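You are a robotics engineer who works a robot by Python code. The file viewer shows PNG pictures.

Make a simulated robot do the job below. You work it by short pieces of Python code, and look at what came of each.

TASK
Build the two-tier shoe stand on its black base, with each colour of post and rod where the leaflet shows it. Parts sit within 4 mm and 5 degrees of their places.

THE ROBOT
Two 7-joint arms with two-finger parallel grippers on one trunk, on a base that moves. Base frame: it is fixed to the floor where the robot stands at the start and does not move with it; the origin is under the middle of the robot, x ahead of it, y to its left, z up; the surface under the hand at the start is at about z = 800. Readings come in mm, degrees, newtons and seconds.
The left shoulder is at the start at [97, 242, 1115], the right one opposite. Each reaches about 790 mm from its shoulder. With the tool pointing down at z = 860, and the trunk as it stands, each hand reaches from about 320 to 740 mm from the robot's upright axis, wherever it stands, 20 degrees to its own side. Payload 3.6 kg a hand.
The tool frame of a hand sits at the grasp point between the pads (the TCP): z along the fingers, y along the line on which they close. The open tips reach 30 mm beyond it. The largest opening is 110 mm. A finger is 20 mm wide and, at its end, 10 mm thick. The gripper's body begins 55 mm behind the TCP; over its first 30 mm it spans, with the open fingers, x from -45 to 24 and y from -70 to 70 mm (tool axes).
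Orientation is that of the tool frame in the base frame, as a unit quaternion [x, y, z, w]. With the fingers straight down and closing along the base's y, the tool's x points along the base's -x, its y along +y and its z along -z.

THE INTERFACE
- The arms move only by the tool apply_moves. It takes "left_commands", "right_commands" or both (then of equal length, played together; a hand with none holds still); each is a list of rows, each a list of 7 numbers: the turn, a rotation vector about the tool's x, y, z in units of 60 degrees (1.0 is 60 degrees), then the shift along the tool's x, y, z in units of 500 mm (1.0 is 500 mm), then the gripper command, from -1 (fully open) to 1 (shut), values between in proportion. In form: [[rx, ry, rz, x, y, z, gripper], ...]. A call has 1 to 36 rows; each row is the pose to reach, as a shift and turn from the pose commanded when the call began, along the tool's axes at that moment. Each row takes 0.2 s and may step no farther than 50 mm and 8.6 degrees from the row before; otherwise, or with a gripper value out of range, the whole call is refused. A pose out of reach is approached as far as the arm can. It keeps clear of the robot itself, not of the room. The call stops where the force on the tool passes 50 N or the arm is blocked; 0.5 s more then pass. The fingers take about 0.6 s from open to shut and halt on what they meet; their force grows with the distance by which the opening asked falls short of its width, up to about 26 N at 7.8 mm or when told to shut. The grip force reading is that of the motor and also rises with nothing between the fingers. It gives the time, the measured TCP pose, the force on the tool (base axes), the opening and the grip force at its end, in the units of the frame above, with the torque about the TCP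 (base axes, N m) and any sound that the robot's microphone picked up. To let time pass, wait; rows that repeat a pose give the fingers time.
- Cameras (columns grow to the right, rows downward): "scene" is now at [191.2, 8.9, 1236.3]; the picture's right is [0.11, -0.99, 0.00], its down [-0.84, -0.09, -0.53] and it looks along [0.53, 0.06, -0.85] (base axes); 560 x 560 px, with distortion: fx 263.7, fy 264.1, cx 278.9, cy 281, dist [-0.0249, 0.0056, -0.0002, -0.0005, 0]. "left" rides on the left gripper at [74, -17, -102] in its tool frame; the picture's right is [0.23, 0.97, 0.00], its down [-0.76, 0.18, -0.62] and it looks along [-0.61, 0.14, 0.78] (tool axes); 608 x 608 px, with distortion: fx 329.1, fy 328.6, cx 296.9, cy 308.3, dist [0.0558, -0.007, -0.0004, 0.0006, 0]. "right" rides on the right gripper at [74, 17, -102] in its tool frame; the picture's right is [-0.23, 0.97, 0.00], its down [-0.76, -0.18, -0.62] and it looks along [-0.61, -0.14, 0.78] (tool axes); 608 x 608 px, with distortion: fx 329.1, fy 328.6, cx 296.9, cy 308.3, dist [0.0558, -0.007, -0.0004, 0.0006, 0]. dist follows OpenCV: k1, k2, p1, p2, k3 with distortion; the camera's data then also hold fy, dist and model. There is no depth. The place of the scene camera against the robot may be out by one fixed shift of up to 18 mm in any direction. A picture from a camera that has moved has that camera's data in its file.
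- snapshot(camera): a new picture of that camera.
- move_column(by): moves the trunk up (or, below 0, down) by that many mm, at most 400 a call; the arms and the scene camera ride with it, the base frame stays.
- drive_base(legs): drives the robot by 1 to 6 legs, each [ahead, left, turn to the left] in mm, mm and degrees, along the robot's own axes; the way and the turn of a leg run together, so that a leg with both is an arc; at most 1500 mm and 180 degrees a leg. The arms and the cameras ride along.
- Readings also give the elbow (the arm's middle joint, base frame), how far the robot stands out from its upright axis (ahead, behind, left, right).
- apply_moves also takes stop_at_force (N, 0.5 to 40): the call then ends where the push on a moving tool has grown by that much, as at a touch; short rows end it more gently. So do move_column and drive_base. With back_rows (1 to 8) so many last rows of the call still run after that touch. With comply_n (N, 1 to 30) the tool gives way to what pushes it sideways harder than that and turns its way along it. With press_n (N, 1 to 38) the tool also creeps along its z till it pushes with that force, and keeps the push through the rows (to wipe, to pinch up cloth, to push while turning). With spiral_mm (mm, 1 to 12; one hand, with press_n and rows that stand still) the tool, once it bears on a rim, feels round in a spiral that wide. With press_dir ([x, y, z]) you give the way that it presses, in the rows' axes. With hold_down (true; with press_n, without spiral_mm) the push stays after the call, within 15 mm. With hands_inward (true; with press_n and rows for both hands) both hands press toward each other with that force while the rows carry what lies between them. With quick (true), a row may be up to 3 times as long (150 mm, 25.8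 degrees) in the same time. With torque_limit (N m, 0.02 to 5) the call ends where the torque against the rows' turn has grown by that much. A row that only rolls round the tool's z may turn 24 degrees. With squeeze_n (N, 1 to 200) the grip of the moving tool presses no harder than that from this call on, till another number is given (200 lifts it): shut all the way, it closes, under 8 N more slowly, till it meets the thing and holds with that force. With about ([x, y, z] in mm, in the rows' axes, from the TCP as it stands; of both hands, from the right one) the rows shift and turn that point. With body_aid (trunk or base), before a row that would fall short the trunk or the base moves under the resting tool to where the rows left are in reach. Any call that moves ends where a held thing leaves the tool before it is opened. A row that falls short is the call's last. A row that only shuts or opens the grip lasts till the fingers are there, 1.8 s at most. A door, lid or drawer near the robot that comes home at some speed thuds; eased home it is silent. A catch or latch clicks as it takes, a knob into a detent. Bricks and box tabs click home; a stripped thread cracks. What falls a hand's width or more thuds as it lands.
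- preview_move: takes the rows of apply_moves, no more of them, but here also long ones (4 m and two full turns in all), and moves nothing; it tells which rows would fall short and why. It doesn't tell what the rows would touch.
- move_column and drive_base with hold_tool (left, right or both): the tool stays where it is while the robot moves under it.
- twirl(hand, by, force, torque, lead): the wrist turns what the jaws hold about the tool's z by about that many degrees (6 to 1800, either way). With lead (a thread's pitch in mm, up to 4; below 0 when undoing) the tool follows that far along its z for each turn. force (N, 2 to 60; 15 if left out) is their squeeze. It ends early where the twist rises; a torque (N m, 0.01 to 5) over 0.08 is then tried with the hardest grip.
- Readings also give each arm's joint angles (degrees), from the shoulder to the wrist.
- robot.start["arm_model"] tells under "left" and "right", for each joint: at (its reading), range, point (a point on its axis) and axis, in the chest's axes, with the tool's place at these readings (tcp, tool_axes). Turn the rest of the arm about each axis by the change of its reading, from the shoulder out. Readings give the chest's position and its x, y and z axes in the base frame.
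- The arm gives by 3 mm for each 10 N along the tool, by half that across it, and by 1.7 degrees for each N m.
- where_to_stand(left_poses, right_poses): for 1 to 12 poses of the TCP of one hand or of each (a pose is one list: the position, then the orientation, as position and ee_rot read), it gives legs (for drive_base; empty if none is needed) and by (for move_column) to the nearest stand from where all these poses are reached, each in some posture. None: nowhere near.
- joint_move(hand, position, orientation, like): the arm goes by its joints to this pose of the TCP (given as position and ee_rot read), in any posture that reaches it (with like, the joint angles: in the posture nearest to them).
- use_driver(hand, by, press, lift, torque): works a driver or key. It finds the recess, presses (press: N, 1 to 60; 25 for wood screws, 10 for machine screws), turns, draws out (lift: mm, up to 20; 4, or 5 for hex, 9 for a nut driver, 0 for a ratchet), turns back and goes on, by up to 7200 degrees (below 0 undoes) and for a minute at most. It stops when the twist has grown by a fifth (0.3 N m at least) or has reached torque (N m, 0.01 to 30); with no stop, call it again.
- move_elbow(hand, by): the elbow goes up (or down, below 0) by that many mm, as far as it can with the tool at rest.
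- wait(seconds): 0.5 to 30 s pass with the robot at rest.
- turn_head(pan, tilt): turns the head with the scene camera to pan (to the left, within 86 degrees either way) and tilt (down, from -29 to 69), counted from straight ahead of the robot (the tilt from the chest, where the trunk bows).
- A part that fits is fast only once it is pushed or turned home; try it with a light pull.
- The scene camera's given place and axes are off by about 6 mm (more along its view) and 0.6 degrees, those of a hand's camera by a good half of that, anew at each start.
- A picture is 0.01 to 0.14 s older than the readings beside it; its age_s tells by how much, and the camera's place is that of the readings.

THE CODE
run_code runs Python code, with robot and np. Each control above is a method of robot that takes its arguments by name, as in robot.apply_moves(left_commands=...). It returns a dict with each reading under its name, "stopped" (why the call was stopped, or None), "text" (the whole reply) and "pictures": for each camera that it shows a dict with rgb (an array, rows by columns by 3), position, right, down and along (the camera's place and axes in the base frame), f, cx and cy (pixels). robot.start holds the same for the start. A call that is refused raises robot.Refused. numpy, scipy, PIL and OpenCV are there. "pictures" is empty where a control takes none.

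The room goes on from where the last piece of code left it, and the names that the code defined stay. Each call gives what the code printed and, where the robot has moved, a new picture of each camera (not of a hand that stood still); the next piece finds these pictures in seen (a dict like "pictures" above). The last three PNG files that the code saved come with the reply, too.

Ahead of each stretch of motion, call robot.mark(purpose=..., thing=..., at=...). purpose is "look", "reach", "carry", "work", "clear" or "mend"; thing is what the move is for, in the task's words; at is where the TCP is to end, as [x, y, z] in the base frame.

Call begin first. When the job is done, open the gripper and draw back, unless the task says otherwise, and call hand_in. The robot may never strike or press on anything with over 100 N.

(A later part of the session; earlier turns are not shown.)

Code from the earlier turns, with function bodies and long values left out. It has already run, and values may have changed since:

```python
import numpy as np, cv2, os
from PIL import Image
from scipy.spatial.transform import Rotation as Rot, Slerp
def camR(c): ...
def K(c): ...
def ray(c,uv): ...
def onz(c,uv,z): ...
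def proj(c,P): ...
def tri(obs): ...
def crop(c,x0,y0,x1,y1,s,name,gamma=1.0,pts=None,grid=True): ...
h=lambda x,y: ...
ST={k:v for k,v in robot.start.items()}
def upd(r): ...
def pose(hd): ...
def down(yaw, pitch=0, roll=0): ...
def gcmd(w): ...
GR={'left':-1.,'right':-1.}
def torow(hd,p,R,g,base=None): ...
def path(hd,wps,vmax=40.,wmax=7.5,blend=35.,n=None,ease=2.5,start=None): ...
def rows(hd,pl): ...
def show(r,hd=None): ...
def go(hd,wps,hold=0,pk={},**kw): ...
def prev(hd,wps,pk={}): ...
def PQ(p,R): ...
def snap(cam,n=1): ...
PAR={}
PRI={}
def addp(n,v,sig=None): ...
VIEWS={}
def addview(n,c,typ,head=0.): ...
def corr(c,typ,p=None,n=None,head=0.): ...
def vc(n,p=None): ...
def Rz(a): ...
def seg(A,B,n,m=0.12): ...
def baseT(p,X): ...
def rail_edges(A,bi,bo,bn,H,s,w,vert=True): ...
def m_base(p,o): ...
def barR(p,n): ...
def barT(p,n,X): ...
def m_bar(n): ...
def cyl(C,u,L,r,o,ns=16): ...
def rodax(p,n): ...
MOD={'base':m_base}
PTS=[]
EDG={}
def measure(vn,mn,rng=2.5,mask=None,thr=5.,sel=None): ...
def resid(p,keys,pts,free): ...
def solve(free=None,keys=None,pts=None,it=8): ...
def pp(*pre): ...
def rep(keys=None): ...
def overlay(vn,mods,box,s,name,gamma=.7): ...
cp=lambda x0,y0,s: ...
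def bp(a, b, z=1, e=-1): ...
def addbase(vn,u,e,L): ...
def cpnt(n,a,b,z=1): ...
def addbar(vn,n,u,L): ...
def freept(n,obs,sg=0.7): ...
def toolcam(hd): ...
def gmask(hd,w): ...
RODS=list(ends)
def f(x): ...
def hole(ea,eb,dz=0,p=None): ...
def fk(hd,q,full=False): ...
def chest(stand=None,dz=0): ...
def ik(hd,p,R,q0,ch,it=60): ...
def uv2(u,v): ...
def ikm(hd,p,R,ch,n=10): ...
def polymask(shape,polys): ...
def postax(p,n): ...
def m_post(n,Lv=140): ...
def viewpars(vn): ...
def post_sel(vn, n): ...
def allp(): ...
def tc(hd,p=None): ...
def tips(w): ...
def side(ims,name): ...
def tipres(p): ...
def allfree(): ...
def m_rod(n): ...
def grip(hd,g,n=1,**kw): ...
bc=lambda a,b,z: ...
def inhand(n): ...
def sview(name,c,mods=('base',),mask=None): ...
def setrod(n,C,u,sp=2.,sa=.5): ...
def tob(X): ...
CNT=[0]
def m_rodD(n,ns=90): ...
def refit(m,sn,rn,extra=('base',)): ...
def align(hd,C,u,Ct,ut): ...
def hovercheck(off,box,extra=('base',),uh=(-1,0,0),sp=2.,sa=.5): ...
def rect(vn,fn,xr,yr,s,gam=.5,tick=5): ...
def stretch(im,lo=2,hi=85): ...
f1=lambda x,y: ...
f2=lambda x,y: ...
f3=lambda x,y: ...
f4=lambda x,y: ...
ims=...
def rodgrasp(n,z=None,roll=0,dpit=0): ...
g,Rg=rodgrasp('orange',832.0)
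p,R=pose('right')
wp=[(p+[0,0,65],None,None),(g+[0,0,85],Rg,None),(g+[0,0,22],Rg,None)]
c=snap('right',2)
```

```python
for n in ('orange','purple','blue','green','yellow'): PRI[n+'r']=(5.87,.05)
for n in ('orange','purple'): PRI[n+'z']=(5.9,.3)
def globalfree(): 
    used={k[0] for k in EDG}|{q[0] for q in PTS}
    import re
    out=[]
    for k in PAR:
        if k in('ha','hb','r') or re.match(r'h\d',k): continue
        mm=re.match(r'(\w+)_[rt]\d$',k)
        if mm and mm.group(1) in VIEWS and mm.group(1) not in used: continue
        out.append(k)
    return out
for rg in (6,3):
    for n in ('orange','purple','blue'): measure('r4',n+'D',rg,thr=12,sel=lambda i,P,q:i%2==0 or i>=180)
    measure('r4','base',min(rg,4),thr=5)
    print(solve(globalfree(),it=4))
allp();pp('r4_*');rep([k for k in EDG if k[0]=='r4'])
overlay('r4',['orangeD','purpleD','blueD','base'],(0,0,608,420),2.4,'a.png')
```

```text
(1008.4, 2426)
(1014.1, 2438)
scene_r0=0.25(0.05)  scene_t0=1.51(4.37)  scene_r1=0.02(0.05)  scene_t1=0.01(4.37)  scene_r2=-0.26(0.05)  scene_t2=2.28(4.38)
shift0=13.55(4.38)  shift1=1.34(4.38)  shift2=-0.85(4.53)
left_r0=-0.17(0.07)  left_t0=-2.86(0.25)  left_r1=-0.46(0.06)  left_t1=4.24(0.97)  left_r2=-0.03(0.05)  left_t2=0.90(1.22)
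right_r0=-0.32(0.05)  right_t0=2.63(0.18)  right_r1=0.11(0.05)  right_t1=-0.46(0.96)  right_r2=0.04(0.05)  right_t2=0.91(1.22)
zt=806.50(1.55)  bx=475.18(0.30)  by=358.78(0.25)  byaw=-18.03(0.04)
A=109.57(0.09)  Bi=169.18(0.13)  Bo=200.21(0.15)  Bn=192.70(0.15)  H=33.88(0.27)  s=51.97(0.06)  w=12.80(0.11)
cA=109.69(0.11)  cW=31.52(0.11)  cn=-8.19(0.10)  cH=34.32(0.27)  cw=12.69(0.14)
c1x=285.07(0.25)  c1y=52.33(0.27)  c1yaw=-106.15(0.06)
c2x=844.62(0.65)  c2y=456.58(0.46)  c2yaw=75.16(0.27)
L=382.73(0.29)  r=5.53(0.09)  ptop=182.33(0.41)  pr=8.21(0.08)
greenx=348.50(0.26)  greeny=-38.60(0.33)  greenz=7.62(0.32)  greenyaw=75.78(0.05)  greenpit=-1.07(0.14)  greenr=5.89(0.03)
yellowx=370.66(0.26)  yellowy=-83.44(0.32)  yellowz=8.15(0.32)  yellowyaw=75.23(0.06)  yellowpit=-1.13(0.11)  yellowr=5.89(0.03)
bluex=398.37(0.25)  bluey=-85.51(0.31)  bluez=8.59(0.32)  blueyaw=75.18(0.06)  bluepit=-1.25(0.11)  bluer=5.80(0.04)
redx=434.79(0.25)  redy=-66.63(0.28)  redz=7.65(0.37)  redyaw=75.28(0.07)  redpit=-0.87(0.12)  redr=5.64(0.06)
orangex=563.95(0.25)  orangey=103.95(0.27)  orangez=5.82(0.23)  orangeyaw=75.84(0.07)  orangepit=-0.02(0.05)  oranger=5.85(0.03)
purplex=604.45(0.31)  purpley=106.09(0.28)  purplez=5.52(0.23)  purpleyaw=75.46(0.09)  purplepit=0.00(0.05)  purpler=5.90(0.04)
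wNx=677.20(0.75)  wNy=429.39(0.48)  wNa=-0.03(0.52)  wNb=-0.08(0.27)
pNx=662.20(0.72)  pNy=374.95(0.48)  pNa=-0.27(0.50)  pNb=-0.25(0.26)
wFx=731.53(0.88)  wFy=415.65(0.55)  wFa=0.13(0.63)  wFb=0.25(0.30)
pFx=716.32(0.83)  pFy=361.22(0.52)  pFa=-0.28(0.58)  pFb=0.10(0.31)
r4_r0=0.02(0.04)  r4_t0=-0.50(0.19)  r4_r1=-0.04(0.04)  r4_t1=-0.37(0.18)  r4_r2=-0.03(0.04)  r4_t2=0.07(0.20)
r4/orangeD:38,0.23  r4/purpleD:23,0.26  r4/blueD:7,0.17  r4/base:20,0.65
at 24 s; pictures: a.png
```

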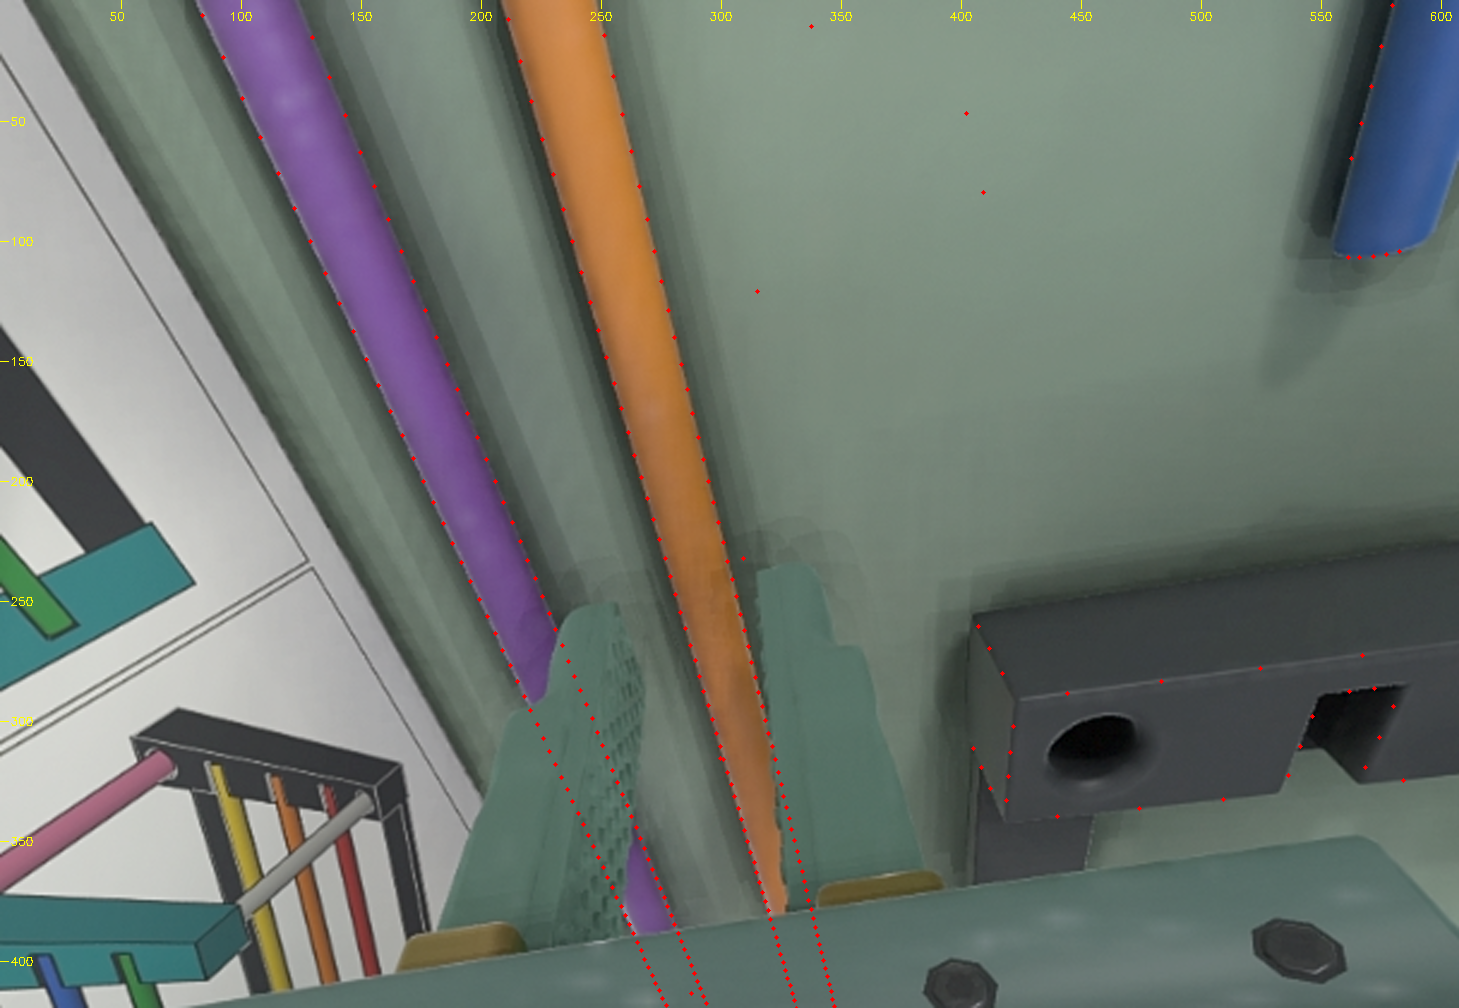

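```python
def inhand(n):
    p,R=pose('right'); C,u=rodax(PAR,n); o=R.inv().apply(C-p); uh=R.inv().apply(u); print('rod in hand',o,uh*57.3); o[1]=0; return o,uh
def target_for(off,uh,Ct,ut,R0_=None):
    R=R0_ if R0_ is not None else down(np.degrees(np.arctan2(ut[1],ut[0]))); u=R.apply(uh); ax=np.cross(u,ut)
    R=Rot.from_rotvec(ax)*R; return Ct-R.apply(off),R
ub=Rz(PAR['byaw'])@[0,1,0.]
g,Rg=rodgrasp('orange',832.2); g=g-Rz(-14)@[0.4,0,0]
r=go('right',[(g,Rg,None)],pk=dict(vmax=14,ease=1.5))
assert r['stopped'] is None and r['right_contact_force'][2]<4
r=grip('right',1.)
assert 9<r['right_grip_width']<13
off,uh=inhand('orange')
p0,_=pose('right')
T,Rt=target_for(off,uh,bc(-0.5,-0.5,PAR['H']+13),ub)
wp=[(p0+[0,0,80],None,1),(T+[0,0,45],Rt,1),(T,Rt,1)]
prev('right',wp,dict(blend=45))
robot.mark(purpose='carry',thing='orange rod',at=list(map(float,T-[0,0,18])))
r=go('right',wp,pk=dict(blend=45)); print(T)
m,sn=hovercheck(off,None,uh=uh)
```

```text
right p [565.  101.7 831.7] rpy [ 0.1  0.1 75.8] F [-0.5  0.  -1. ] T [0.0, -0.03, 0.03] w 23.8 gf 0.2 
   j [77.5, 19.1, -68.4, 81.5, 106.5, -121.8, -2.3] el [303.5, -25.5, 992.3]
stopped: None clock 25.4
  | right joints allow a turn about the tool's z of: [180.0, -180.0]
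right p [564.5 102.1 832. ] rpy [ 0.1  0.1 75.8] F [-0.3 -0.4  0.1] T [0.04, 0.0, 0.03] w 11.1 gf 26.2 
   j [77.6, 19.2, -68.4, 81.7, 106.6, -121.9, -2.1] el [302.7, -25.1, 995.3]
stopped: None clock 26.0
  | right joints allow a turn about the tool's z of: [180.0, -180.0]
rod in hand [-1.7  1.  19.7] [-57.3   0.1  -0.1]
13 every row is in reach
right p [473.3 357.6 872. ] rpy [-0.2  0.1 71.8] F [-0.2  0.  -0.1] T [0.0, 0.0, -0.02] w 11.1 gf 26.4 
   j [88.1, -4.6, -86.4, 97.4, 116.4, -119.0, 44.9] el [378.0, 83.8, 1037.0]
stopped: None clock 29.0
  | right joints allow a turn about the tool's z of: [170.0, -240.0]
[474.  356.9 873.1]
expected ends [  -1.8 -191.4   46.    -0.9  191.3   45.6]
hs3/base:112,0.15  hs3/h3:38,0.17  hr3/h3D:33,0.11  
seen ends [  -0.8 -192.7   45.4   -0.4  190.1   45. ] centre [-0.6 -1.3 45.2]
h3x=474.24(0.27)  h3y=357.72(0.48)  h3z=45.20(0.52)  h3yaw=71.90(0.11)  h3pit=-0.06(0.28)  h3r=5.76(0.04)
in hand [-0.5 -0.8 20.3] [-57.3   0.1  -0.1]
at 29 s; pictures: scene, right, b.png
```

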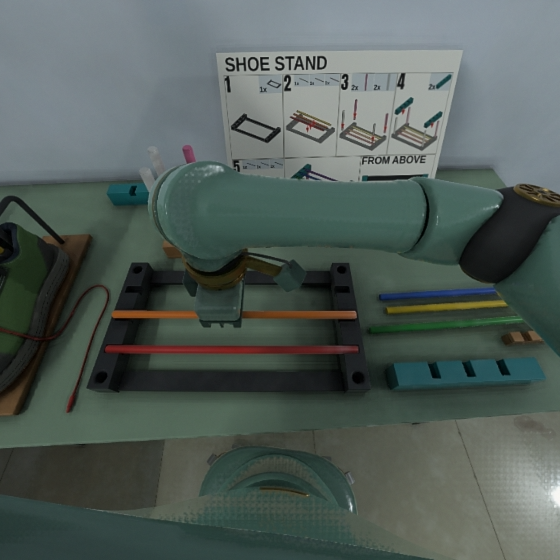

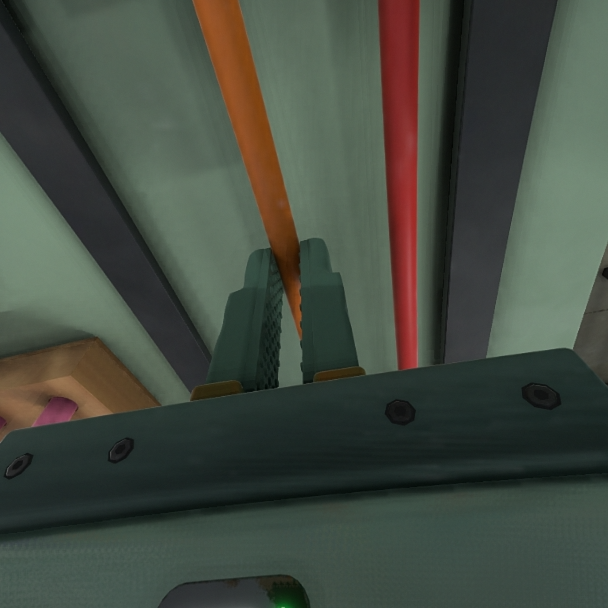

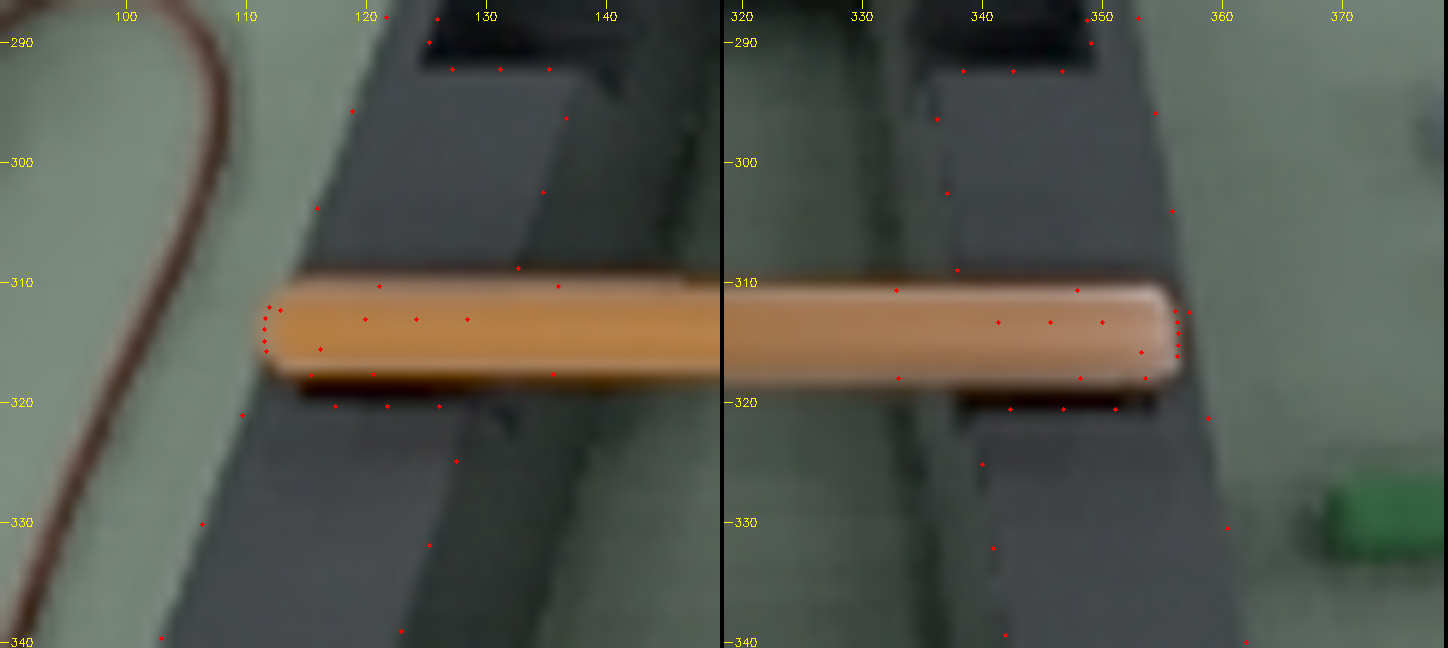

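```python
def seat(m,Ct,ut,hover=8,depth=17,f=10,trust=(0,0,0)):
    C,u_=rodax(PAR,m); C=C+np.array(trust)
    pt,Rt=align('right',C,u_,Ct+[0,0,hover],ut)
    r=go('right',[(pt,Rt,1),(pt-[0,0,depth],Rt,1)],pk=dict(vmax=4,ease=1,blend=2),stop_at_force=f)
    hh=r['right_position'][2]-pt[2]+hover
    print('target',pt,'rod centre height over rail top',hh); return hh
hh=seat(m,bc(0,0,PAR['H']),ub,trust=ub*0.3)
m,sn=hovercheck(np.array([-.8,-.6,20.]),None,uh=uh)
```

```text
right p [475.4 357.7 858.9] rpy [-0.3  0.2 72. ] F [-1.1  0.2  3.6] T [-0.05, 0.06, 0.02] w 11.1 gf 26.0 
   j [86.1, -4.7, -87.3, 96.5, 113.7, -117.9, 43.4] el [376.5, 87.8, 1027.9]
stopped: stopped in row 7 (right hand): the force on the tool changed by as much as was asked; the commanded pose now lies on the row's line, as far along as the tool got clock 31.1
  | right joints allow a turn about the tool's z of: [170.0, -230.0] | stopped in row 7 (right hand): the force on the tool changed by as much as was asked; the commanded pose now lies on the row's line, as far along as the tool got
target [474.1 358.4 868.7] rod centre height over rail top -1.7835660590671978
expected ends [   1.6 -191.6   32.8    0.9  191.1   32. ]
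hs4/base:125,0.16  hs4/h4:36,0.20  hr4/h4D:34,0.12  
seen ends [  -0.5 -190.7   31.2    0.2  192.1   29.8] centre [-0.2  0.7 30.5]
h4x=475.23(0.28)  h4y=359.49(0.49)  h4z=30.52(0.54)  h4yaw=71.85(0.11)  h4pit=-0.20(0.29)  h4r=5.82(0.04)
in hand [-1.7  0.8 21.9] [-57.3  -0.2   0. ]
at 31 s; pictures: scene, right, b.png
```

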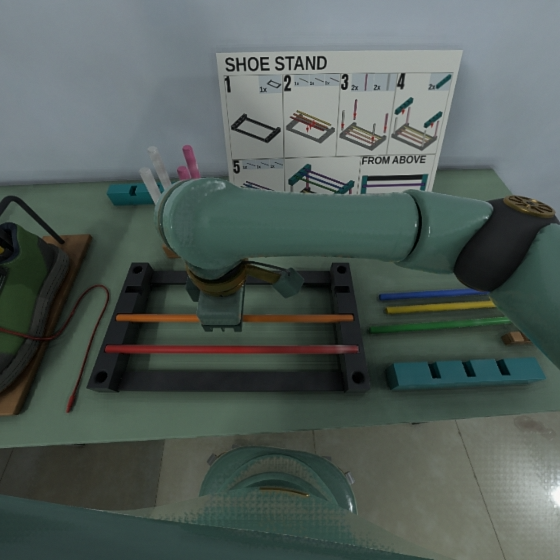

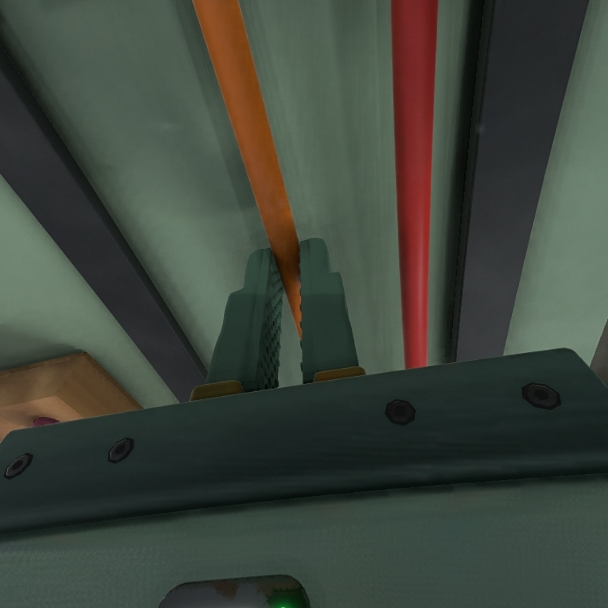

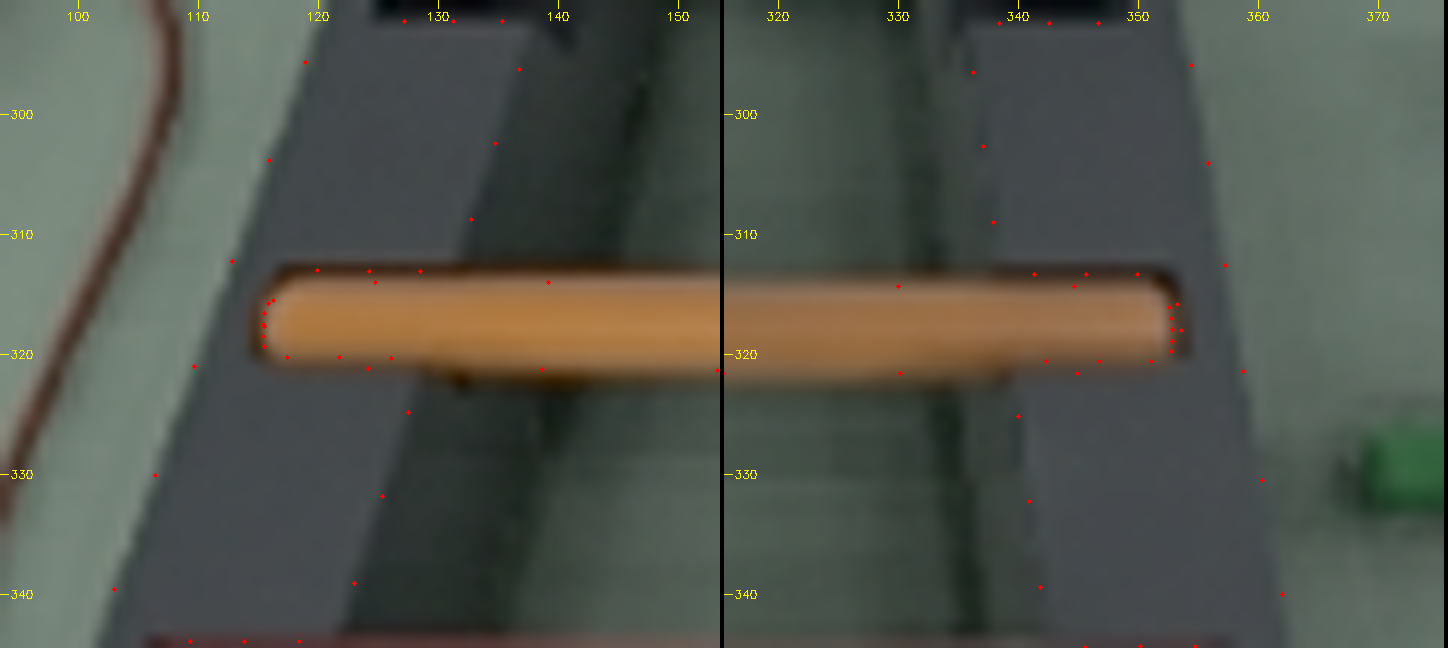

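```python
before=snap('right',2)
for i in range(4):
    cc=robot.snapshot(camera='right'); print(cc['pictures']['right']['position'],cc.get('right_position'))
robot.mark(purpose='work',thing='orange rod',at=[475,358,855])
p,R=pose('right')
r=go('right',[(p-[0,0,10],R,1)],pk=dict(vmax=2.5,ease=1),stop_at_force=20)
m,sn=hovercheck(np.array([-.8,-.6,20.]),None,uh=uh)
after=snap('right',2)
side([crop(before,180,0,560,260,2,None),crop(after,180,0,560,260,2,None)],'a.png')
```

```text
[434.9 292.8 960.1] None
[434.9 292.8 960.1] None
[434.9 292.8 960.1] None
[434.9 292.8 960.1] None
right p [474.9 358.2 855.3] rpy [-0.4  0.  71.9] F [ 0.1 -2.3 18.3] T [-0.06, 0.0, 0.03] w 11.3 gf 26.1 
   j [85.7, -4.7, -87.5, 96.5, 112.9, -117.6, 43.2] el [373.7, 82.7, 1027.6]
stopped: None clock 32.3
  | right joints allow a turn about the tool's z of: [140.0, -230.0]
expected ends [   0.5 -191.2   28.6    0.8  191.5   29. ]
hs5/base:128,0.14  hs5/h5:36,0.11  
seen ends [   0.1 -191.2   28.5    0.6  191.5   29.3] centre [ 0.3  0.1 28.9]
h5x=475.55(0.32)  h5y=358.79(0.62)  h5z=28.93(0.62)  h5yaw=71.90(0.20)  h5pit=0.12(0.39)  h5r=5.88(0.09)
in hand [-0.8 -0.3 19.9] [-57.3   0.   -0.1]
at 32 s; pictures: scene, b.png, a.png
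```

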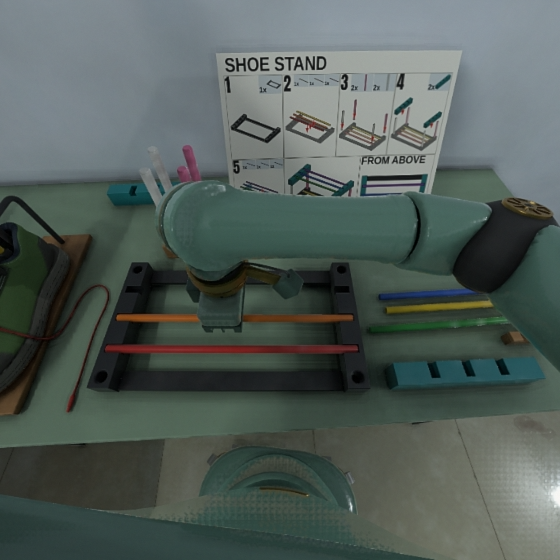

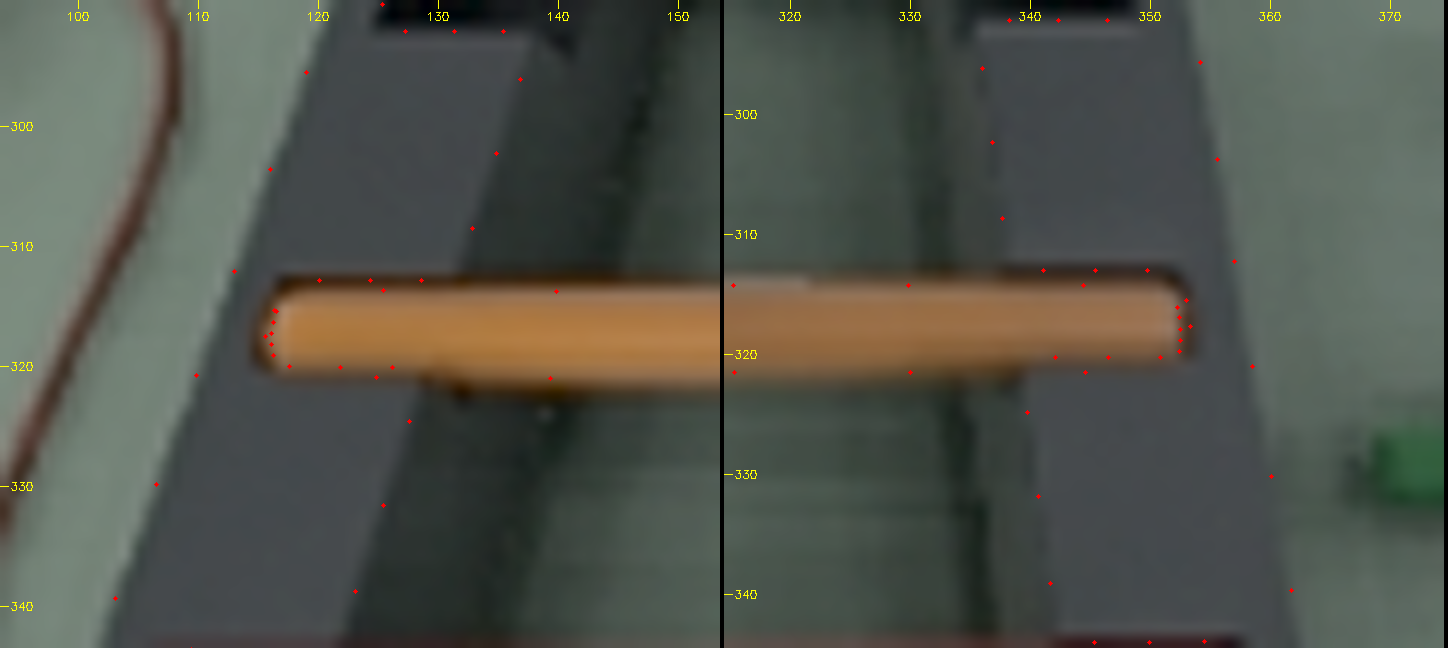

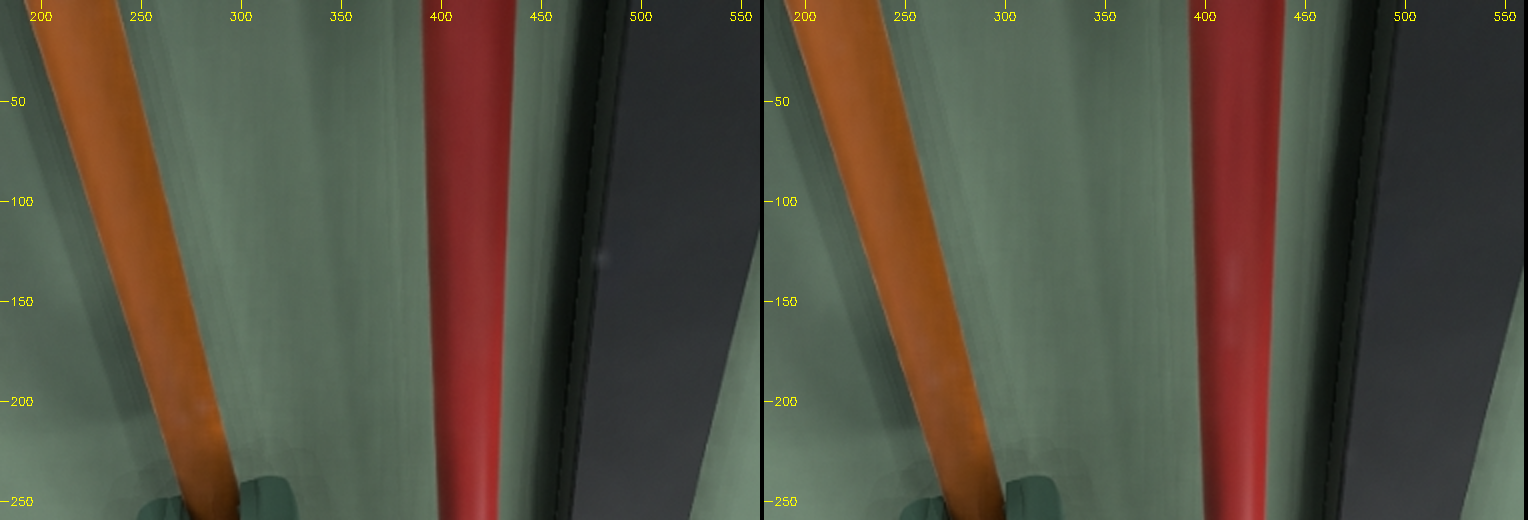

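```python
def handview(hd,w,st=0.9,sr=.08,n=2):
    CNT[0]+=1; vn=f'v{CNT[0]}'; addview(vn,snap(hd,n),hd); VIEWS[vn]['mask']=gmask(hd,w)
    for k in range(3): addp(f'{vn}_t{k}',0,st); addp(f'{vn}_r{k}',0,sr)
    return vn
def handpose(vn):
    hd=VIEWS[vn]['typ']; c=vc(vn); t=tc(hd)
    R=camR(c).T@camR(t); return c['position']-R@t['position'],Rot.from_matrix(R)
def adopt(vn):
    hd=VIEWS[vn]['typ']; p,R=handpose(vn); p0,R0_=pose(hd)
    print('seen hand pose minus reading',p-p0,np.round((R*R0_.inv()).as_rotvec(degrees=True),2).tolist())
    ST[hd+'_position']=list(p); ST[hd+'_ee_rot']=list(R.as_quat())
robot.mark(purpose='clear',thing='orange rod',at=[475,358,920])
r=upd(robot.apply_moves(right_commands=[[0,0,0,0,0,-7/500,1],[0,0,0,0,0,-7/500,gcmd(20)],[0,0,0,0,0,-7/500,gcmd(20)]])); GR['right']=gcmd(20); show(r,'right')
g,Rg=rodgrasp('yellow',832.8)
p,R=pose('right')
wp=[(p+[0,0,70],None,None),(g+[0,0,95],Rg,gcmd(17)),(g+[0,0,22],Rg,None)]
prev('right',wp,dict(blend=45))
robot.mark(purpose='reach',thing='yellow rod',at=list(map(float,g)))
r=go('right',wp,pk=dict(blend=45))
vn=handview('right',17)
for rg in (6,3):
    for n in ('yellow','green','blue'): measure(vn,n+'D',rg,thr=12,sel=lambda i,P,q:i%2==0 or i>=180)
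    measure(vn,'c1',rg,thr=8)
    keys=[k for k in EDG if k[0]==vn]; print(solve(viewpars(vn),keys=keys,pts=[]))
rep(keys); adopt(vn); print(g)
overlay(vn,['yellowD','greenD','blueD','c1'],(0,0,608,420),2.4,'a.png')
```

```text
right p [475.  357.9 855. ] rpy [-0.3  0.  71.8] F [ 1.   0.3 -0.1] T [0.01, 0.0, -0.04] w 19.7 gf 0.0 
   j [85.8, -4.5, -87.6, 96.6, 113.0, -117.5, 43.2] el [376.3, 88.1, 1024.1]
stopped: None clock 33.2
  | right joints allow a turn about the tool's z of: [170.0, -230.0]
18 every row is in reach
right p [371.1 -83.5 853.4] rpy [ 0.1  0.9 75.5] F [ 0.3 -0.2  0.1] T [-0.03, -0.01, 0.02] w 17.6 gf 0.1 
   j [67.4, 65.6, -60.5, 112.3, 112.8, -113.6, -19.8] el [92.6, -145.5, 1041.8]
stopped: None clock 37.2
  | right joints allow a turn about the tool's z of: [190.0, -170.0]
(67.5, 110)
(68.1, 110)
v6/yellowD:25,0.53  v6/greenD:20,0.43  v6/blueD:22,0.25  v6/c1:15,0.27  
seen hand pose minus reading [ 0.6 -0.2  0.3] [-0.07, -0.13, 0.01]
[370.8 -83.1 832.8]
at 37 s; pictures: scene, right, a.png
```

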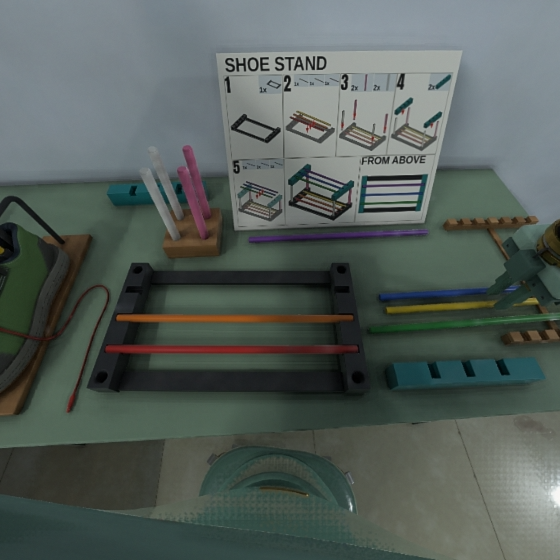

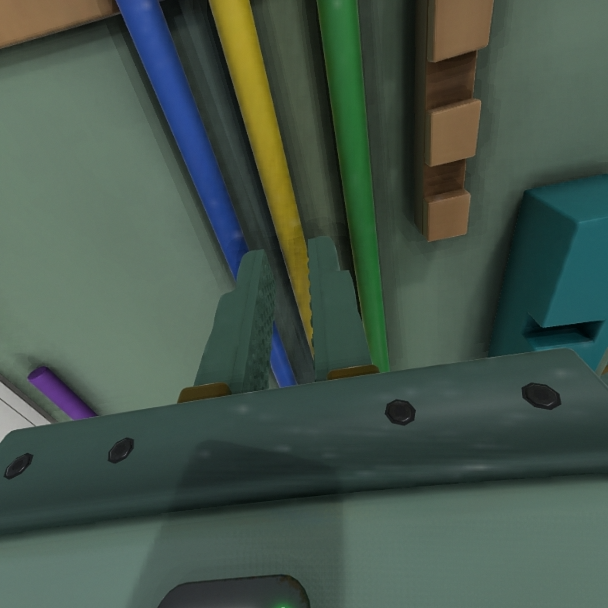

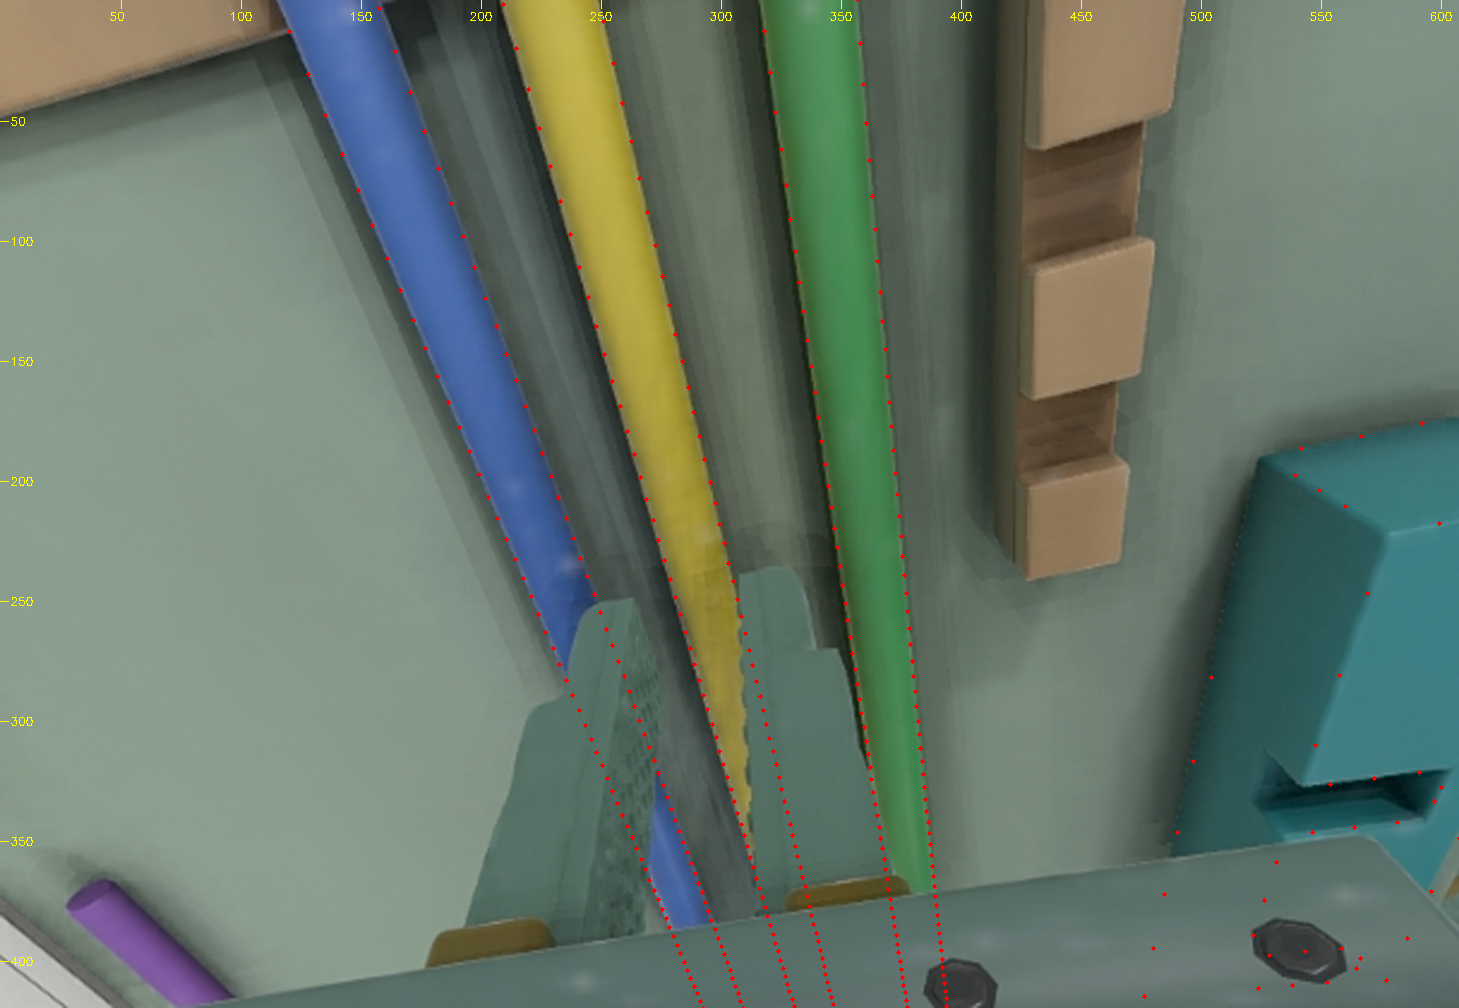

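```python
g,Rg=rodgrasp('yellow',833.0); g=g-Rz(-14)@[0.6,0,0]
r=go('right',[(g,Rg,None)],pk=dict(vmax=12,ease=1.5))
assert r['stopped'] is None and r['right_contact_force'][2]<4
r=grip('right',1.)
assert 9<r['right_grip_width']<13
off,uh=inhand('yellow')
p0,_=pose('right')
T,Rt=target_for(off,uh,bc(52,0,PAR['H']+13),ub)
wp=[(p0+[0,0,80],None,1),(T+[0,0,45],Rt,1),(T,Rt,1)]
prev('right',wp,dict(blend=45))
robot.mark(purpose='carry',thing='yellow rod',at=list(map(float,T-[0,0,18])))
r=go('right',wp,pk=dict(blend=45)); print(T)
m,sn=hovercheck(off,None,uh=uh)
```

```text
right p [369.8 -83.9 831.9] rpy [-0.   0.9 75.5] F [-0.8 -0.6  0.3] T [0.0, 0.02, -0.03] w 17.6 gf 0.1 
   j [64.5, 65.3, -60.5, 111.6, 108.9, -110.4, -21.8] el [89.1, -140.3, 1030.9]
stopped: None clock 38.4
  | right joints allow a turn about the tool's z of: [190.0, -170.0]
right p [370.  -84.  831.9] rpy [ 0.1  0.9 75.5] F [0.4 0.7 1.7] T [0.01, 0.03, -0.01] w 10.9 gf 26.2 
   j [64.5, 65.2, -60.6, 111.5, 109.0, -110.5, -21.8] el [89.1, -140.3, 1030.9]
stopped: None clock 39.0
  | right joints allow a turn about the tool's z of: [190.0, -170.0]
rod in hand [-1.  -0.5 17.2] [-57.3  -0.2   0.2]
17 every row is in reach
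right p [527.2 341.1 869.1] rpy [ 0.   0.3 72.2] F [-0.2 -0.5 -0.2] T [-0.01, 0.0, 0.01] w 10.9 gf 25.8 
   j [86.8, -6.1, -83.1, 84.9, 114.4, -119.7, 33.4] el [377.8, 95.5, 1032.4]
stopped: None clock 43.3
  | right joints allow a turn about the tool's z of: [180.0, -220.0]
[524.3 341.7 870.6]
expected ends [  54.9 -191.2   46.9   55.   191.6   43.8]
hs7/base:121,0.16  hs7/h7:42,0.22  hr7/h7D:33,0.12  
seen ends [  53.4 -192.2   47.4   55.3  190.6   44.1] centre [54.3 -0.8 45.7]
h7x=526.60(0.28)  h7y=341.20(0.43)  h7z=45.73(0.47)  h7yaw=71.69(0.11)  h7pit=-0.49(0.24)  h7r=5.86(0.04)
in hand [ 0.   0.6 16.9] [-57.3  -0.5   0.2]
at 43 s; pictures: scene, right, b.png
```

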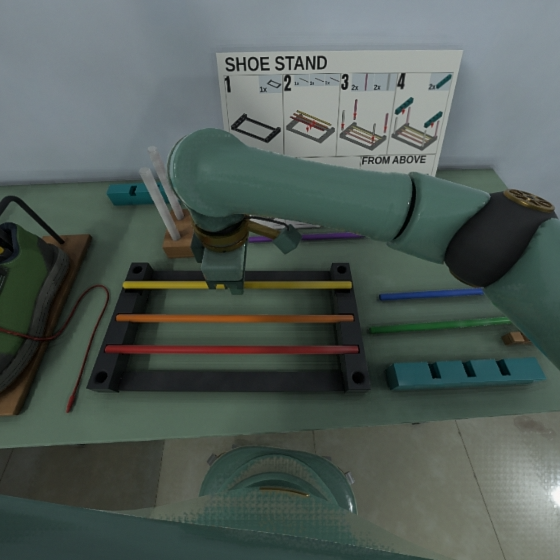

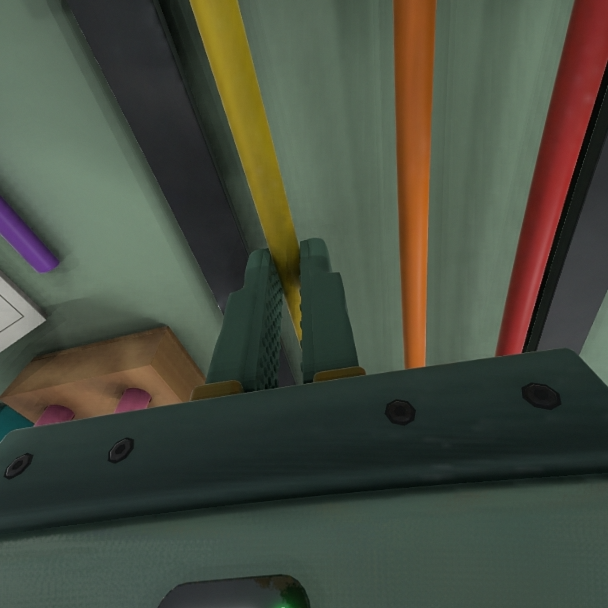

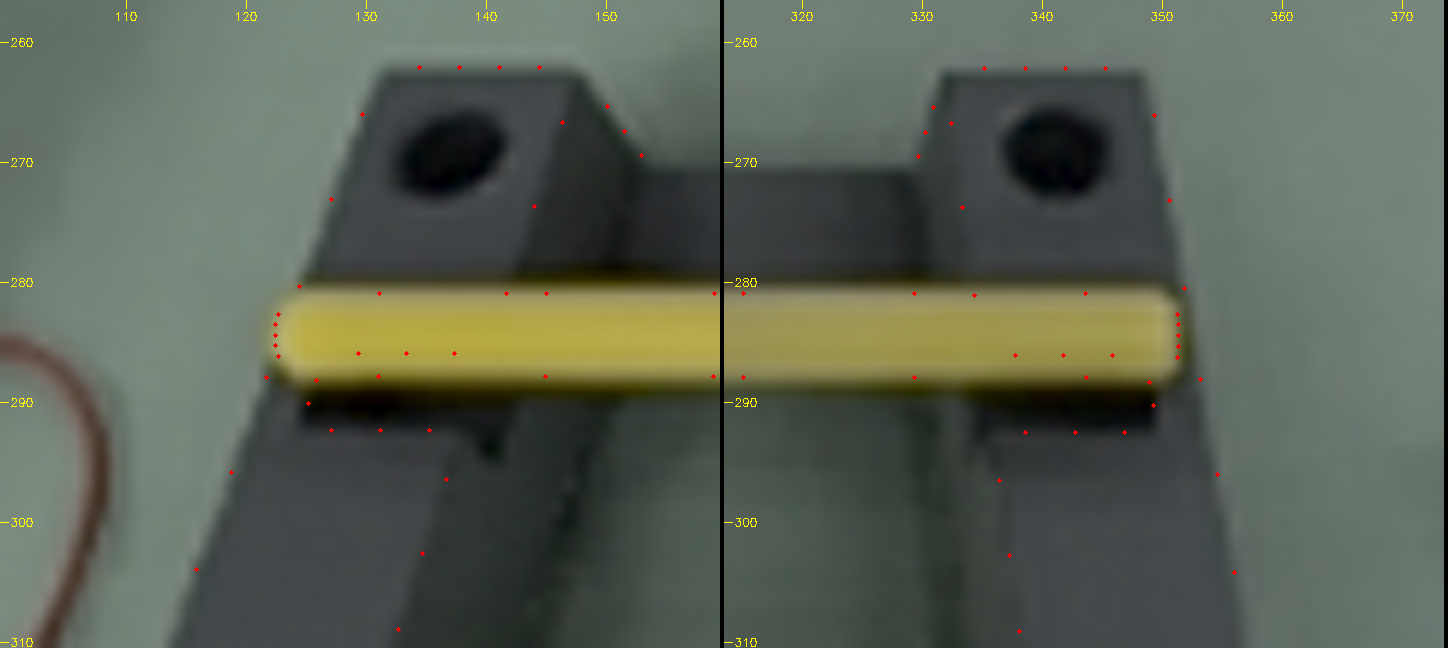

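```python
hh=seat(m,bc(52,0,PAR['H']),ub,trust=ub*0.3,f=14,depth=19)
m,sn=hovercheck(np.array([-.4,0.2,17.]),None,uh=(-57.3,-.4,.2))
```

```text
right p [525.9 342.  854.8] rpy [-0.1 -0.5 72. ] F [-0.5 -1.3  2.4] T [0.0, 0.01, -0.02] w 10.9 gf 25.9 
   j [84.7, -5.8, -83.6, 85.2, 111.1, -117.9, 32.2] el [372.9, 94.6, 1022.5]
stopped: stopped in row 7 (right hand): the force on the tool changed by as much as was asked; the commanded pose now lies on the row's line, as far along as the tool got clock 45.4
  | right joints allow a turn about the tool's z of: [180.0, -220.0] | stopped in row 7 (right hand): the force on the tool changed by as much as was asked; the commanded pose now lies on the row's line, as far along as the tool got
target [525.1 342.2 865.2] rod centre height over rail top -2.4466770337797925
expected ends [  52.1 -191.1   30.3   54.4  191.7   32.3]
hs8/base:125,0.20  hs8/h8:38,0.16  hr8/h8D:34,0.11  
seen ends [  51.7 -191.2   31.7   52.6  191.5   29.6] centre [52.1  0.2 30.7]
h8x=524.80(0.29)  h8y=342.79(0.45)  h8z=30.66(0.51)  h8yaw=71.83(0.10)  h8pit=-0.31(0.25)  h8r=5.93(0.04)
in hand [-0.3  1.3 17.6] [-57.3  -0.2   0.8]
at 45 s; pictures: scene, right, b.png
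```

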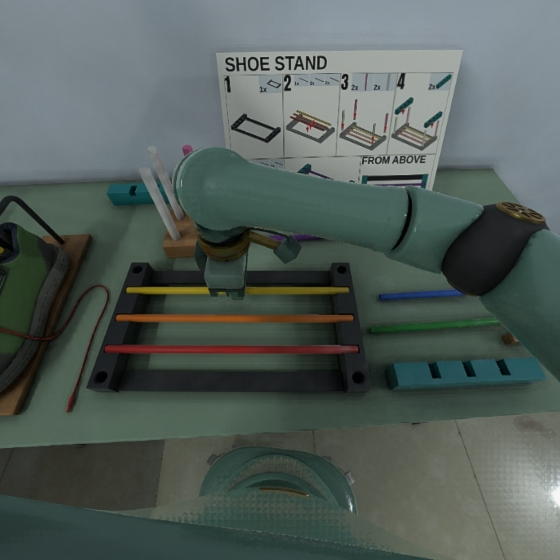

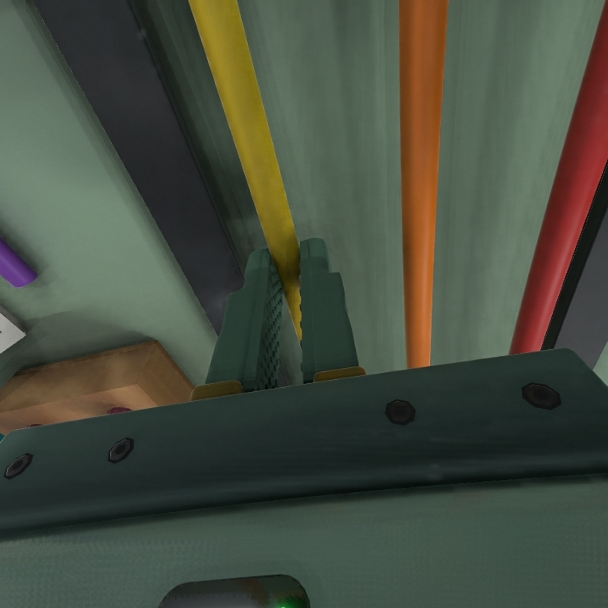

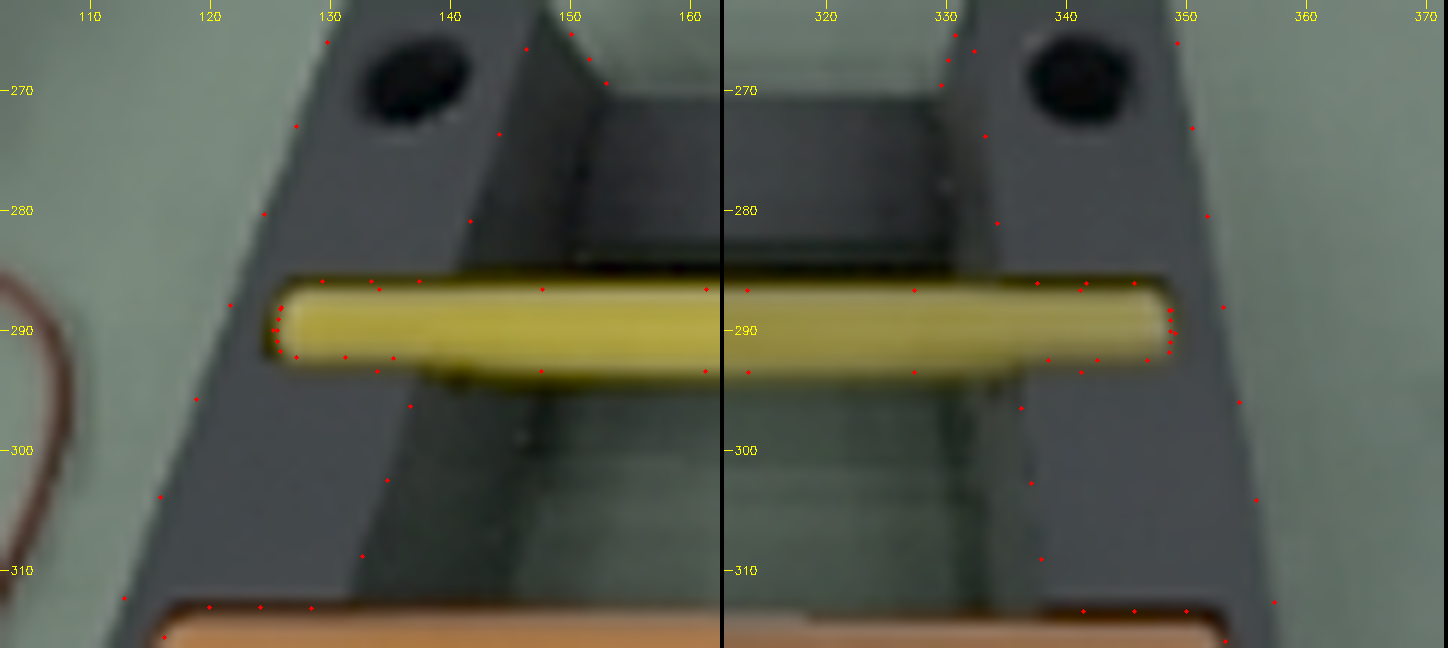

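```python
robot.mark(purpose='work',thing='yellow rod',at=[525,342,853])
b0=snap('right',2)
p,R=pose('right')
r=go('right',[(p-[0,0,12],R,1)],pk=dict(vmax=4,ease=1),stop_at_force=30)
b1=snap('right',2); bs1=snap('scene',3)
r=go('right',[(np.array(pose('right')[0])+[0,0,14 if r['stopped'] is None else 4],pose('right')[1],1)],pk=dict(vmax=5,ease=1),hold=2)
b2=snap('right',2); bs2=snap('scene',3)
side([crop(b,180,0,608,300,1.2,None) for b in(b0,b1,b2)],'a.png')
Image.fromarray(np.vstack([crop(b,110,275,365,330,6,None,.6) for b in(VIEWS[sn]['c'],bs1,bs2)])).save('b.png')
```

```text
right p [523.5 342.5 849.1] rpy [-0.4 -0.9 72.2] F [ 0.1  0.2 17.6] T [-0.02, 0.03, 0.01] w 11.5 gf 25.5 
   j [83.9, -5.6, -83.7, 85.2, 110.0, -117.3, 31.6] el [375.1, 89.6, 1017.9]
stopped: None clock 46.5
  | right joints allow a turn about the tool's z of: [180.0, -220.0]
right p [524.4 343.  855.4] rpy [-0.2 -0.6 72. ] F [ 0.  -0.3 -0.7] T [-0.01, 0.0, 0.01] w 11.1 gf 26.1 
   j [85.1, -5.7, -83.8, 85.6, 111.5, -117.7, 32.5] el [377.1, 93.6, 1022.3]
stopped: None clock 47.8
  | right joints allow a turn about the tool's z of: [180.0, -220.0]
at 48 s; pictures: scene, a.png, b.png
```

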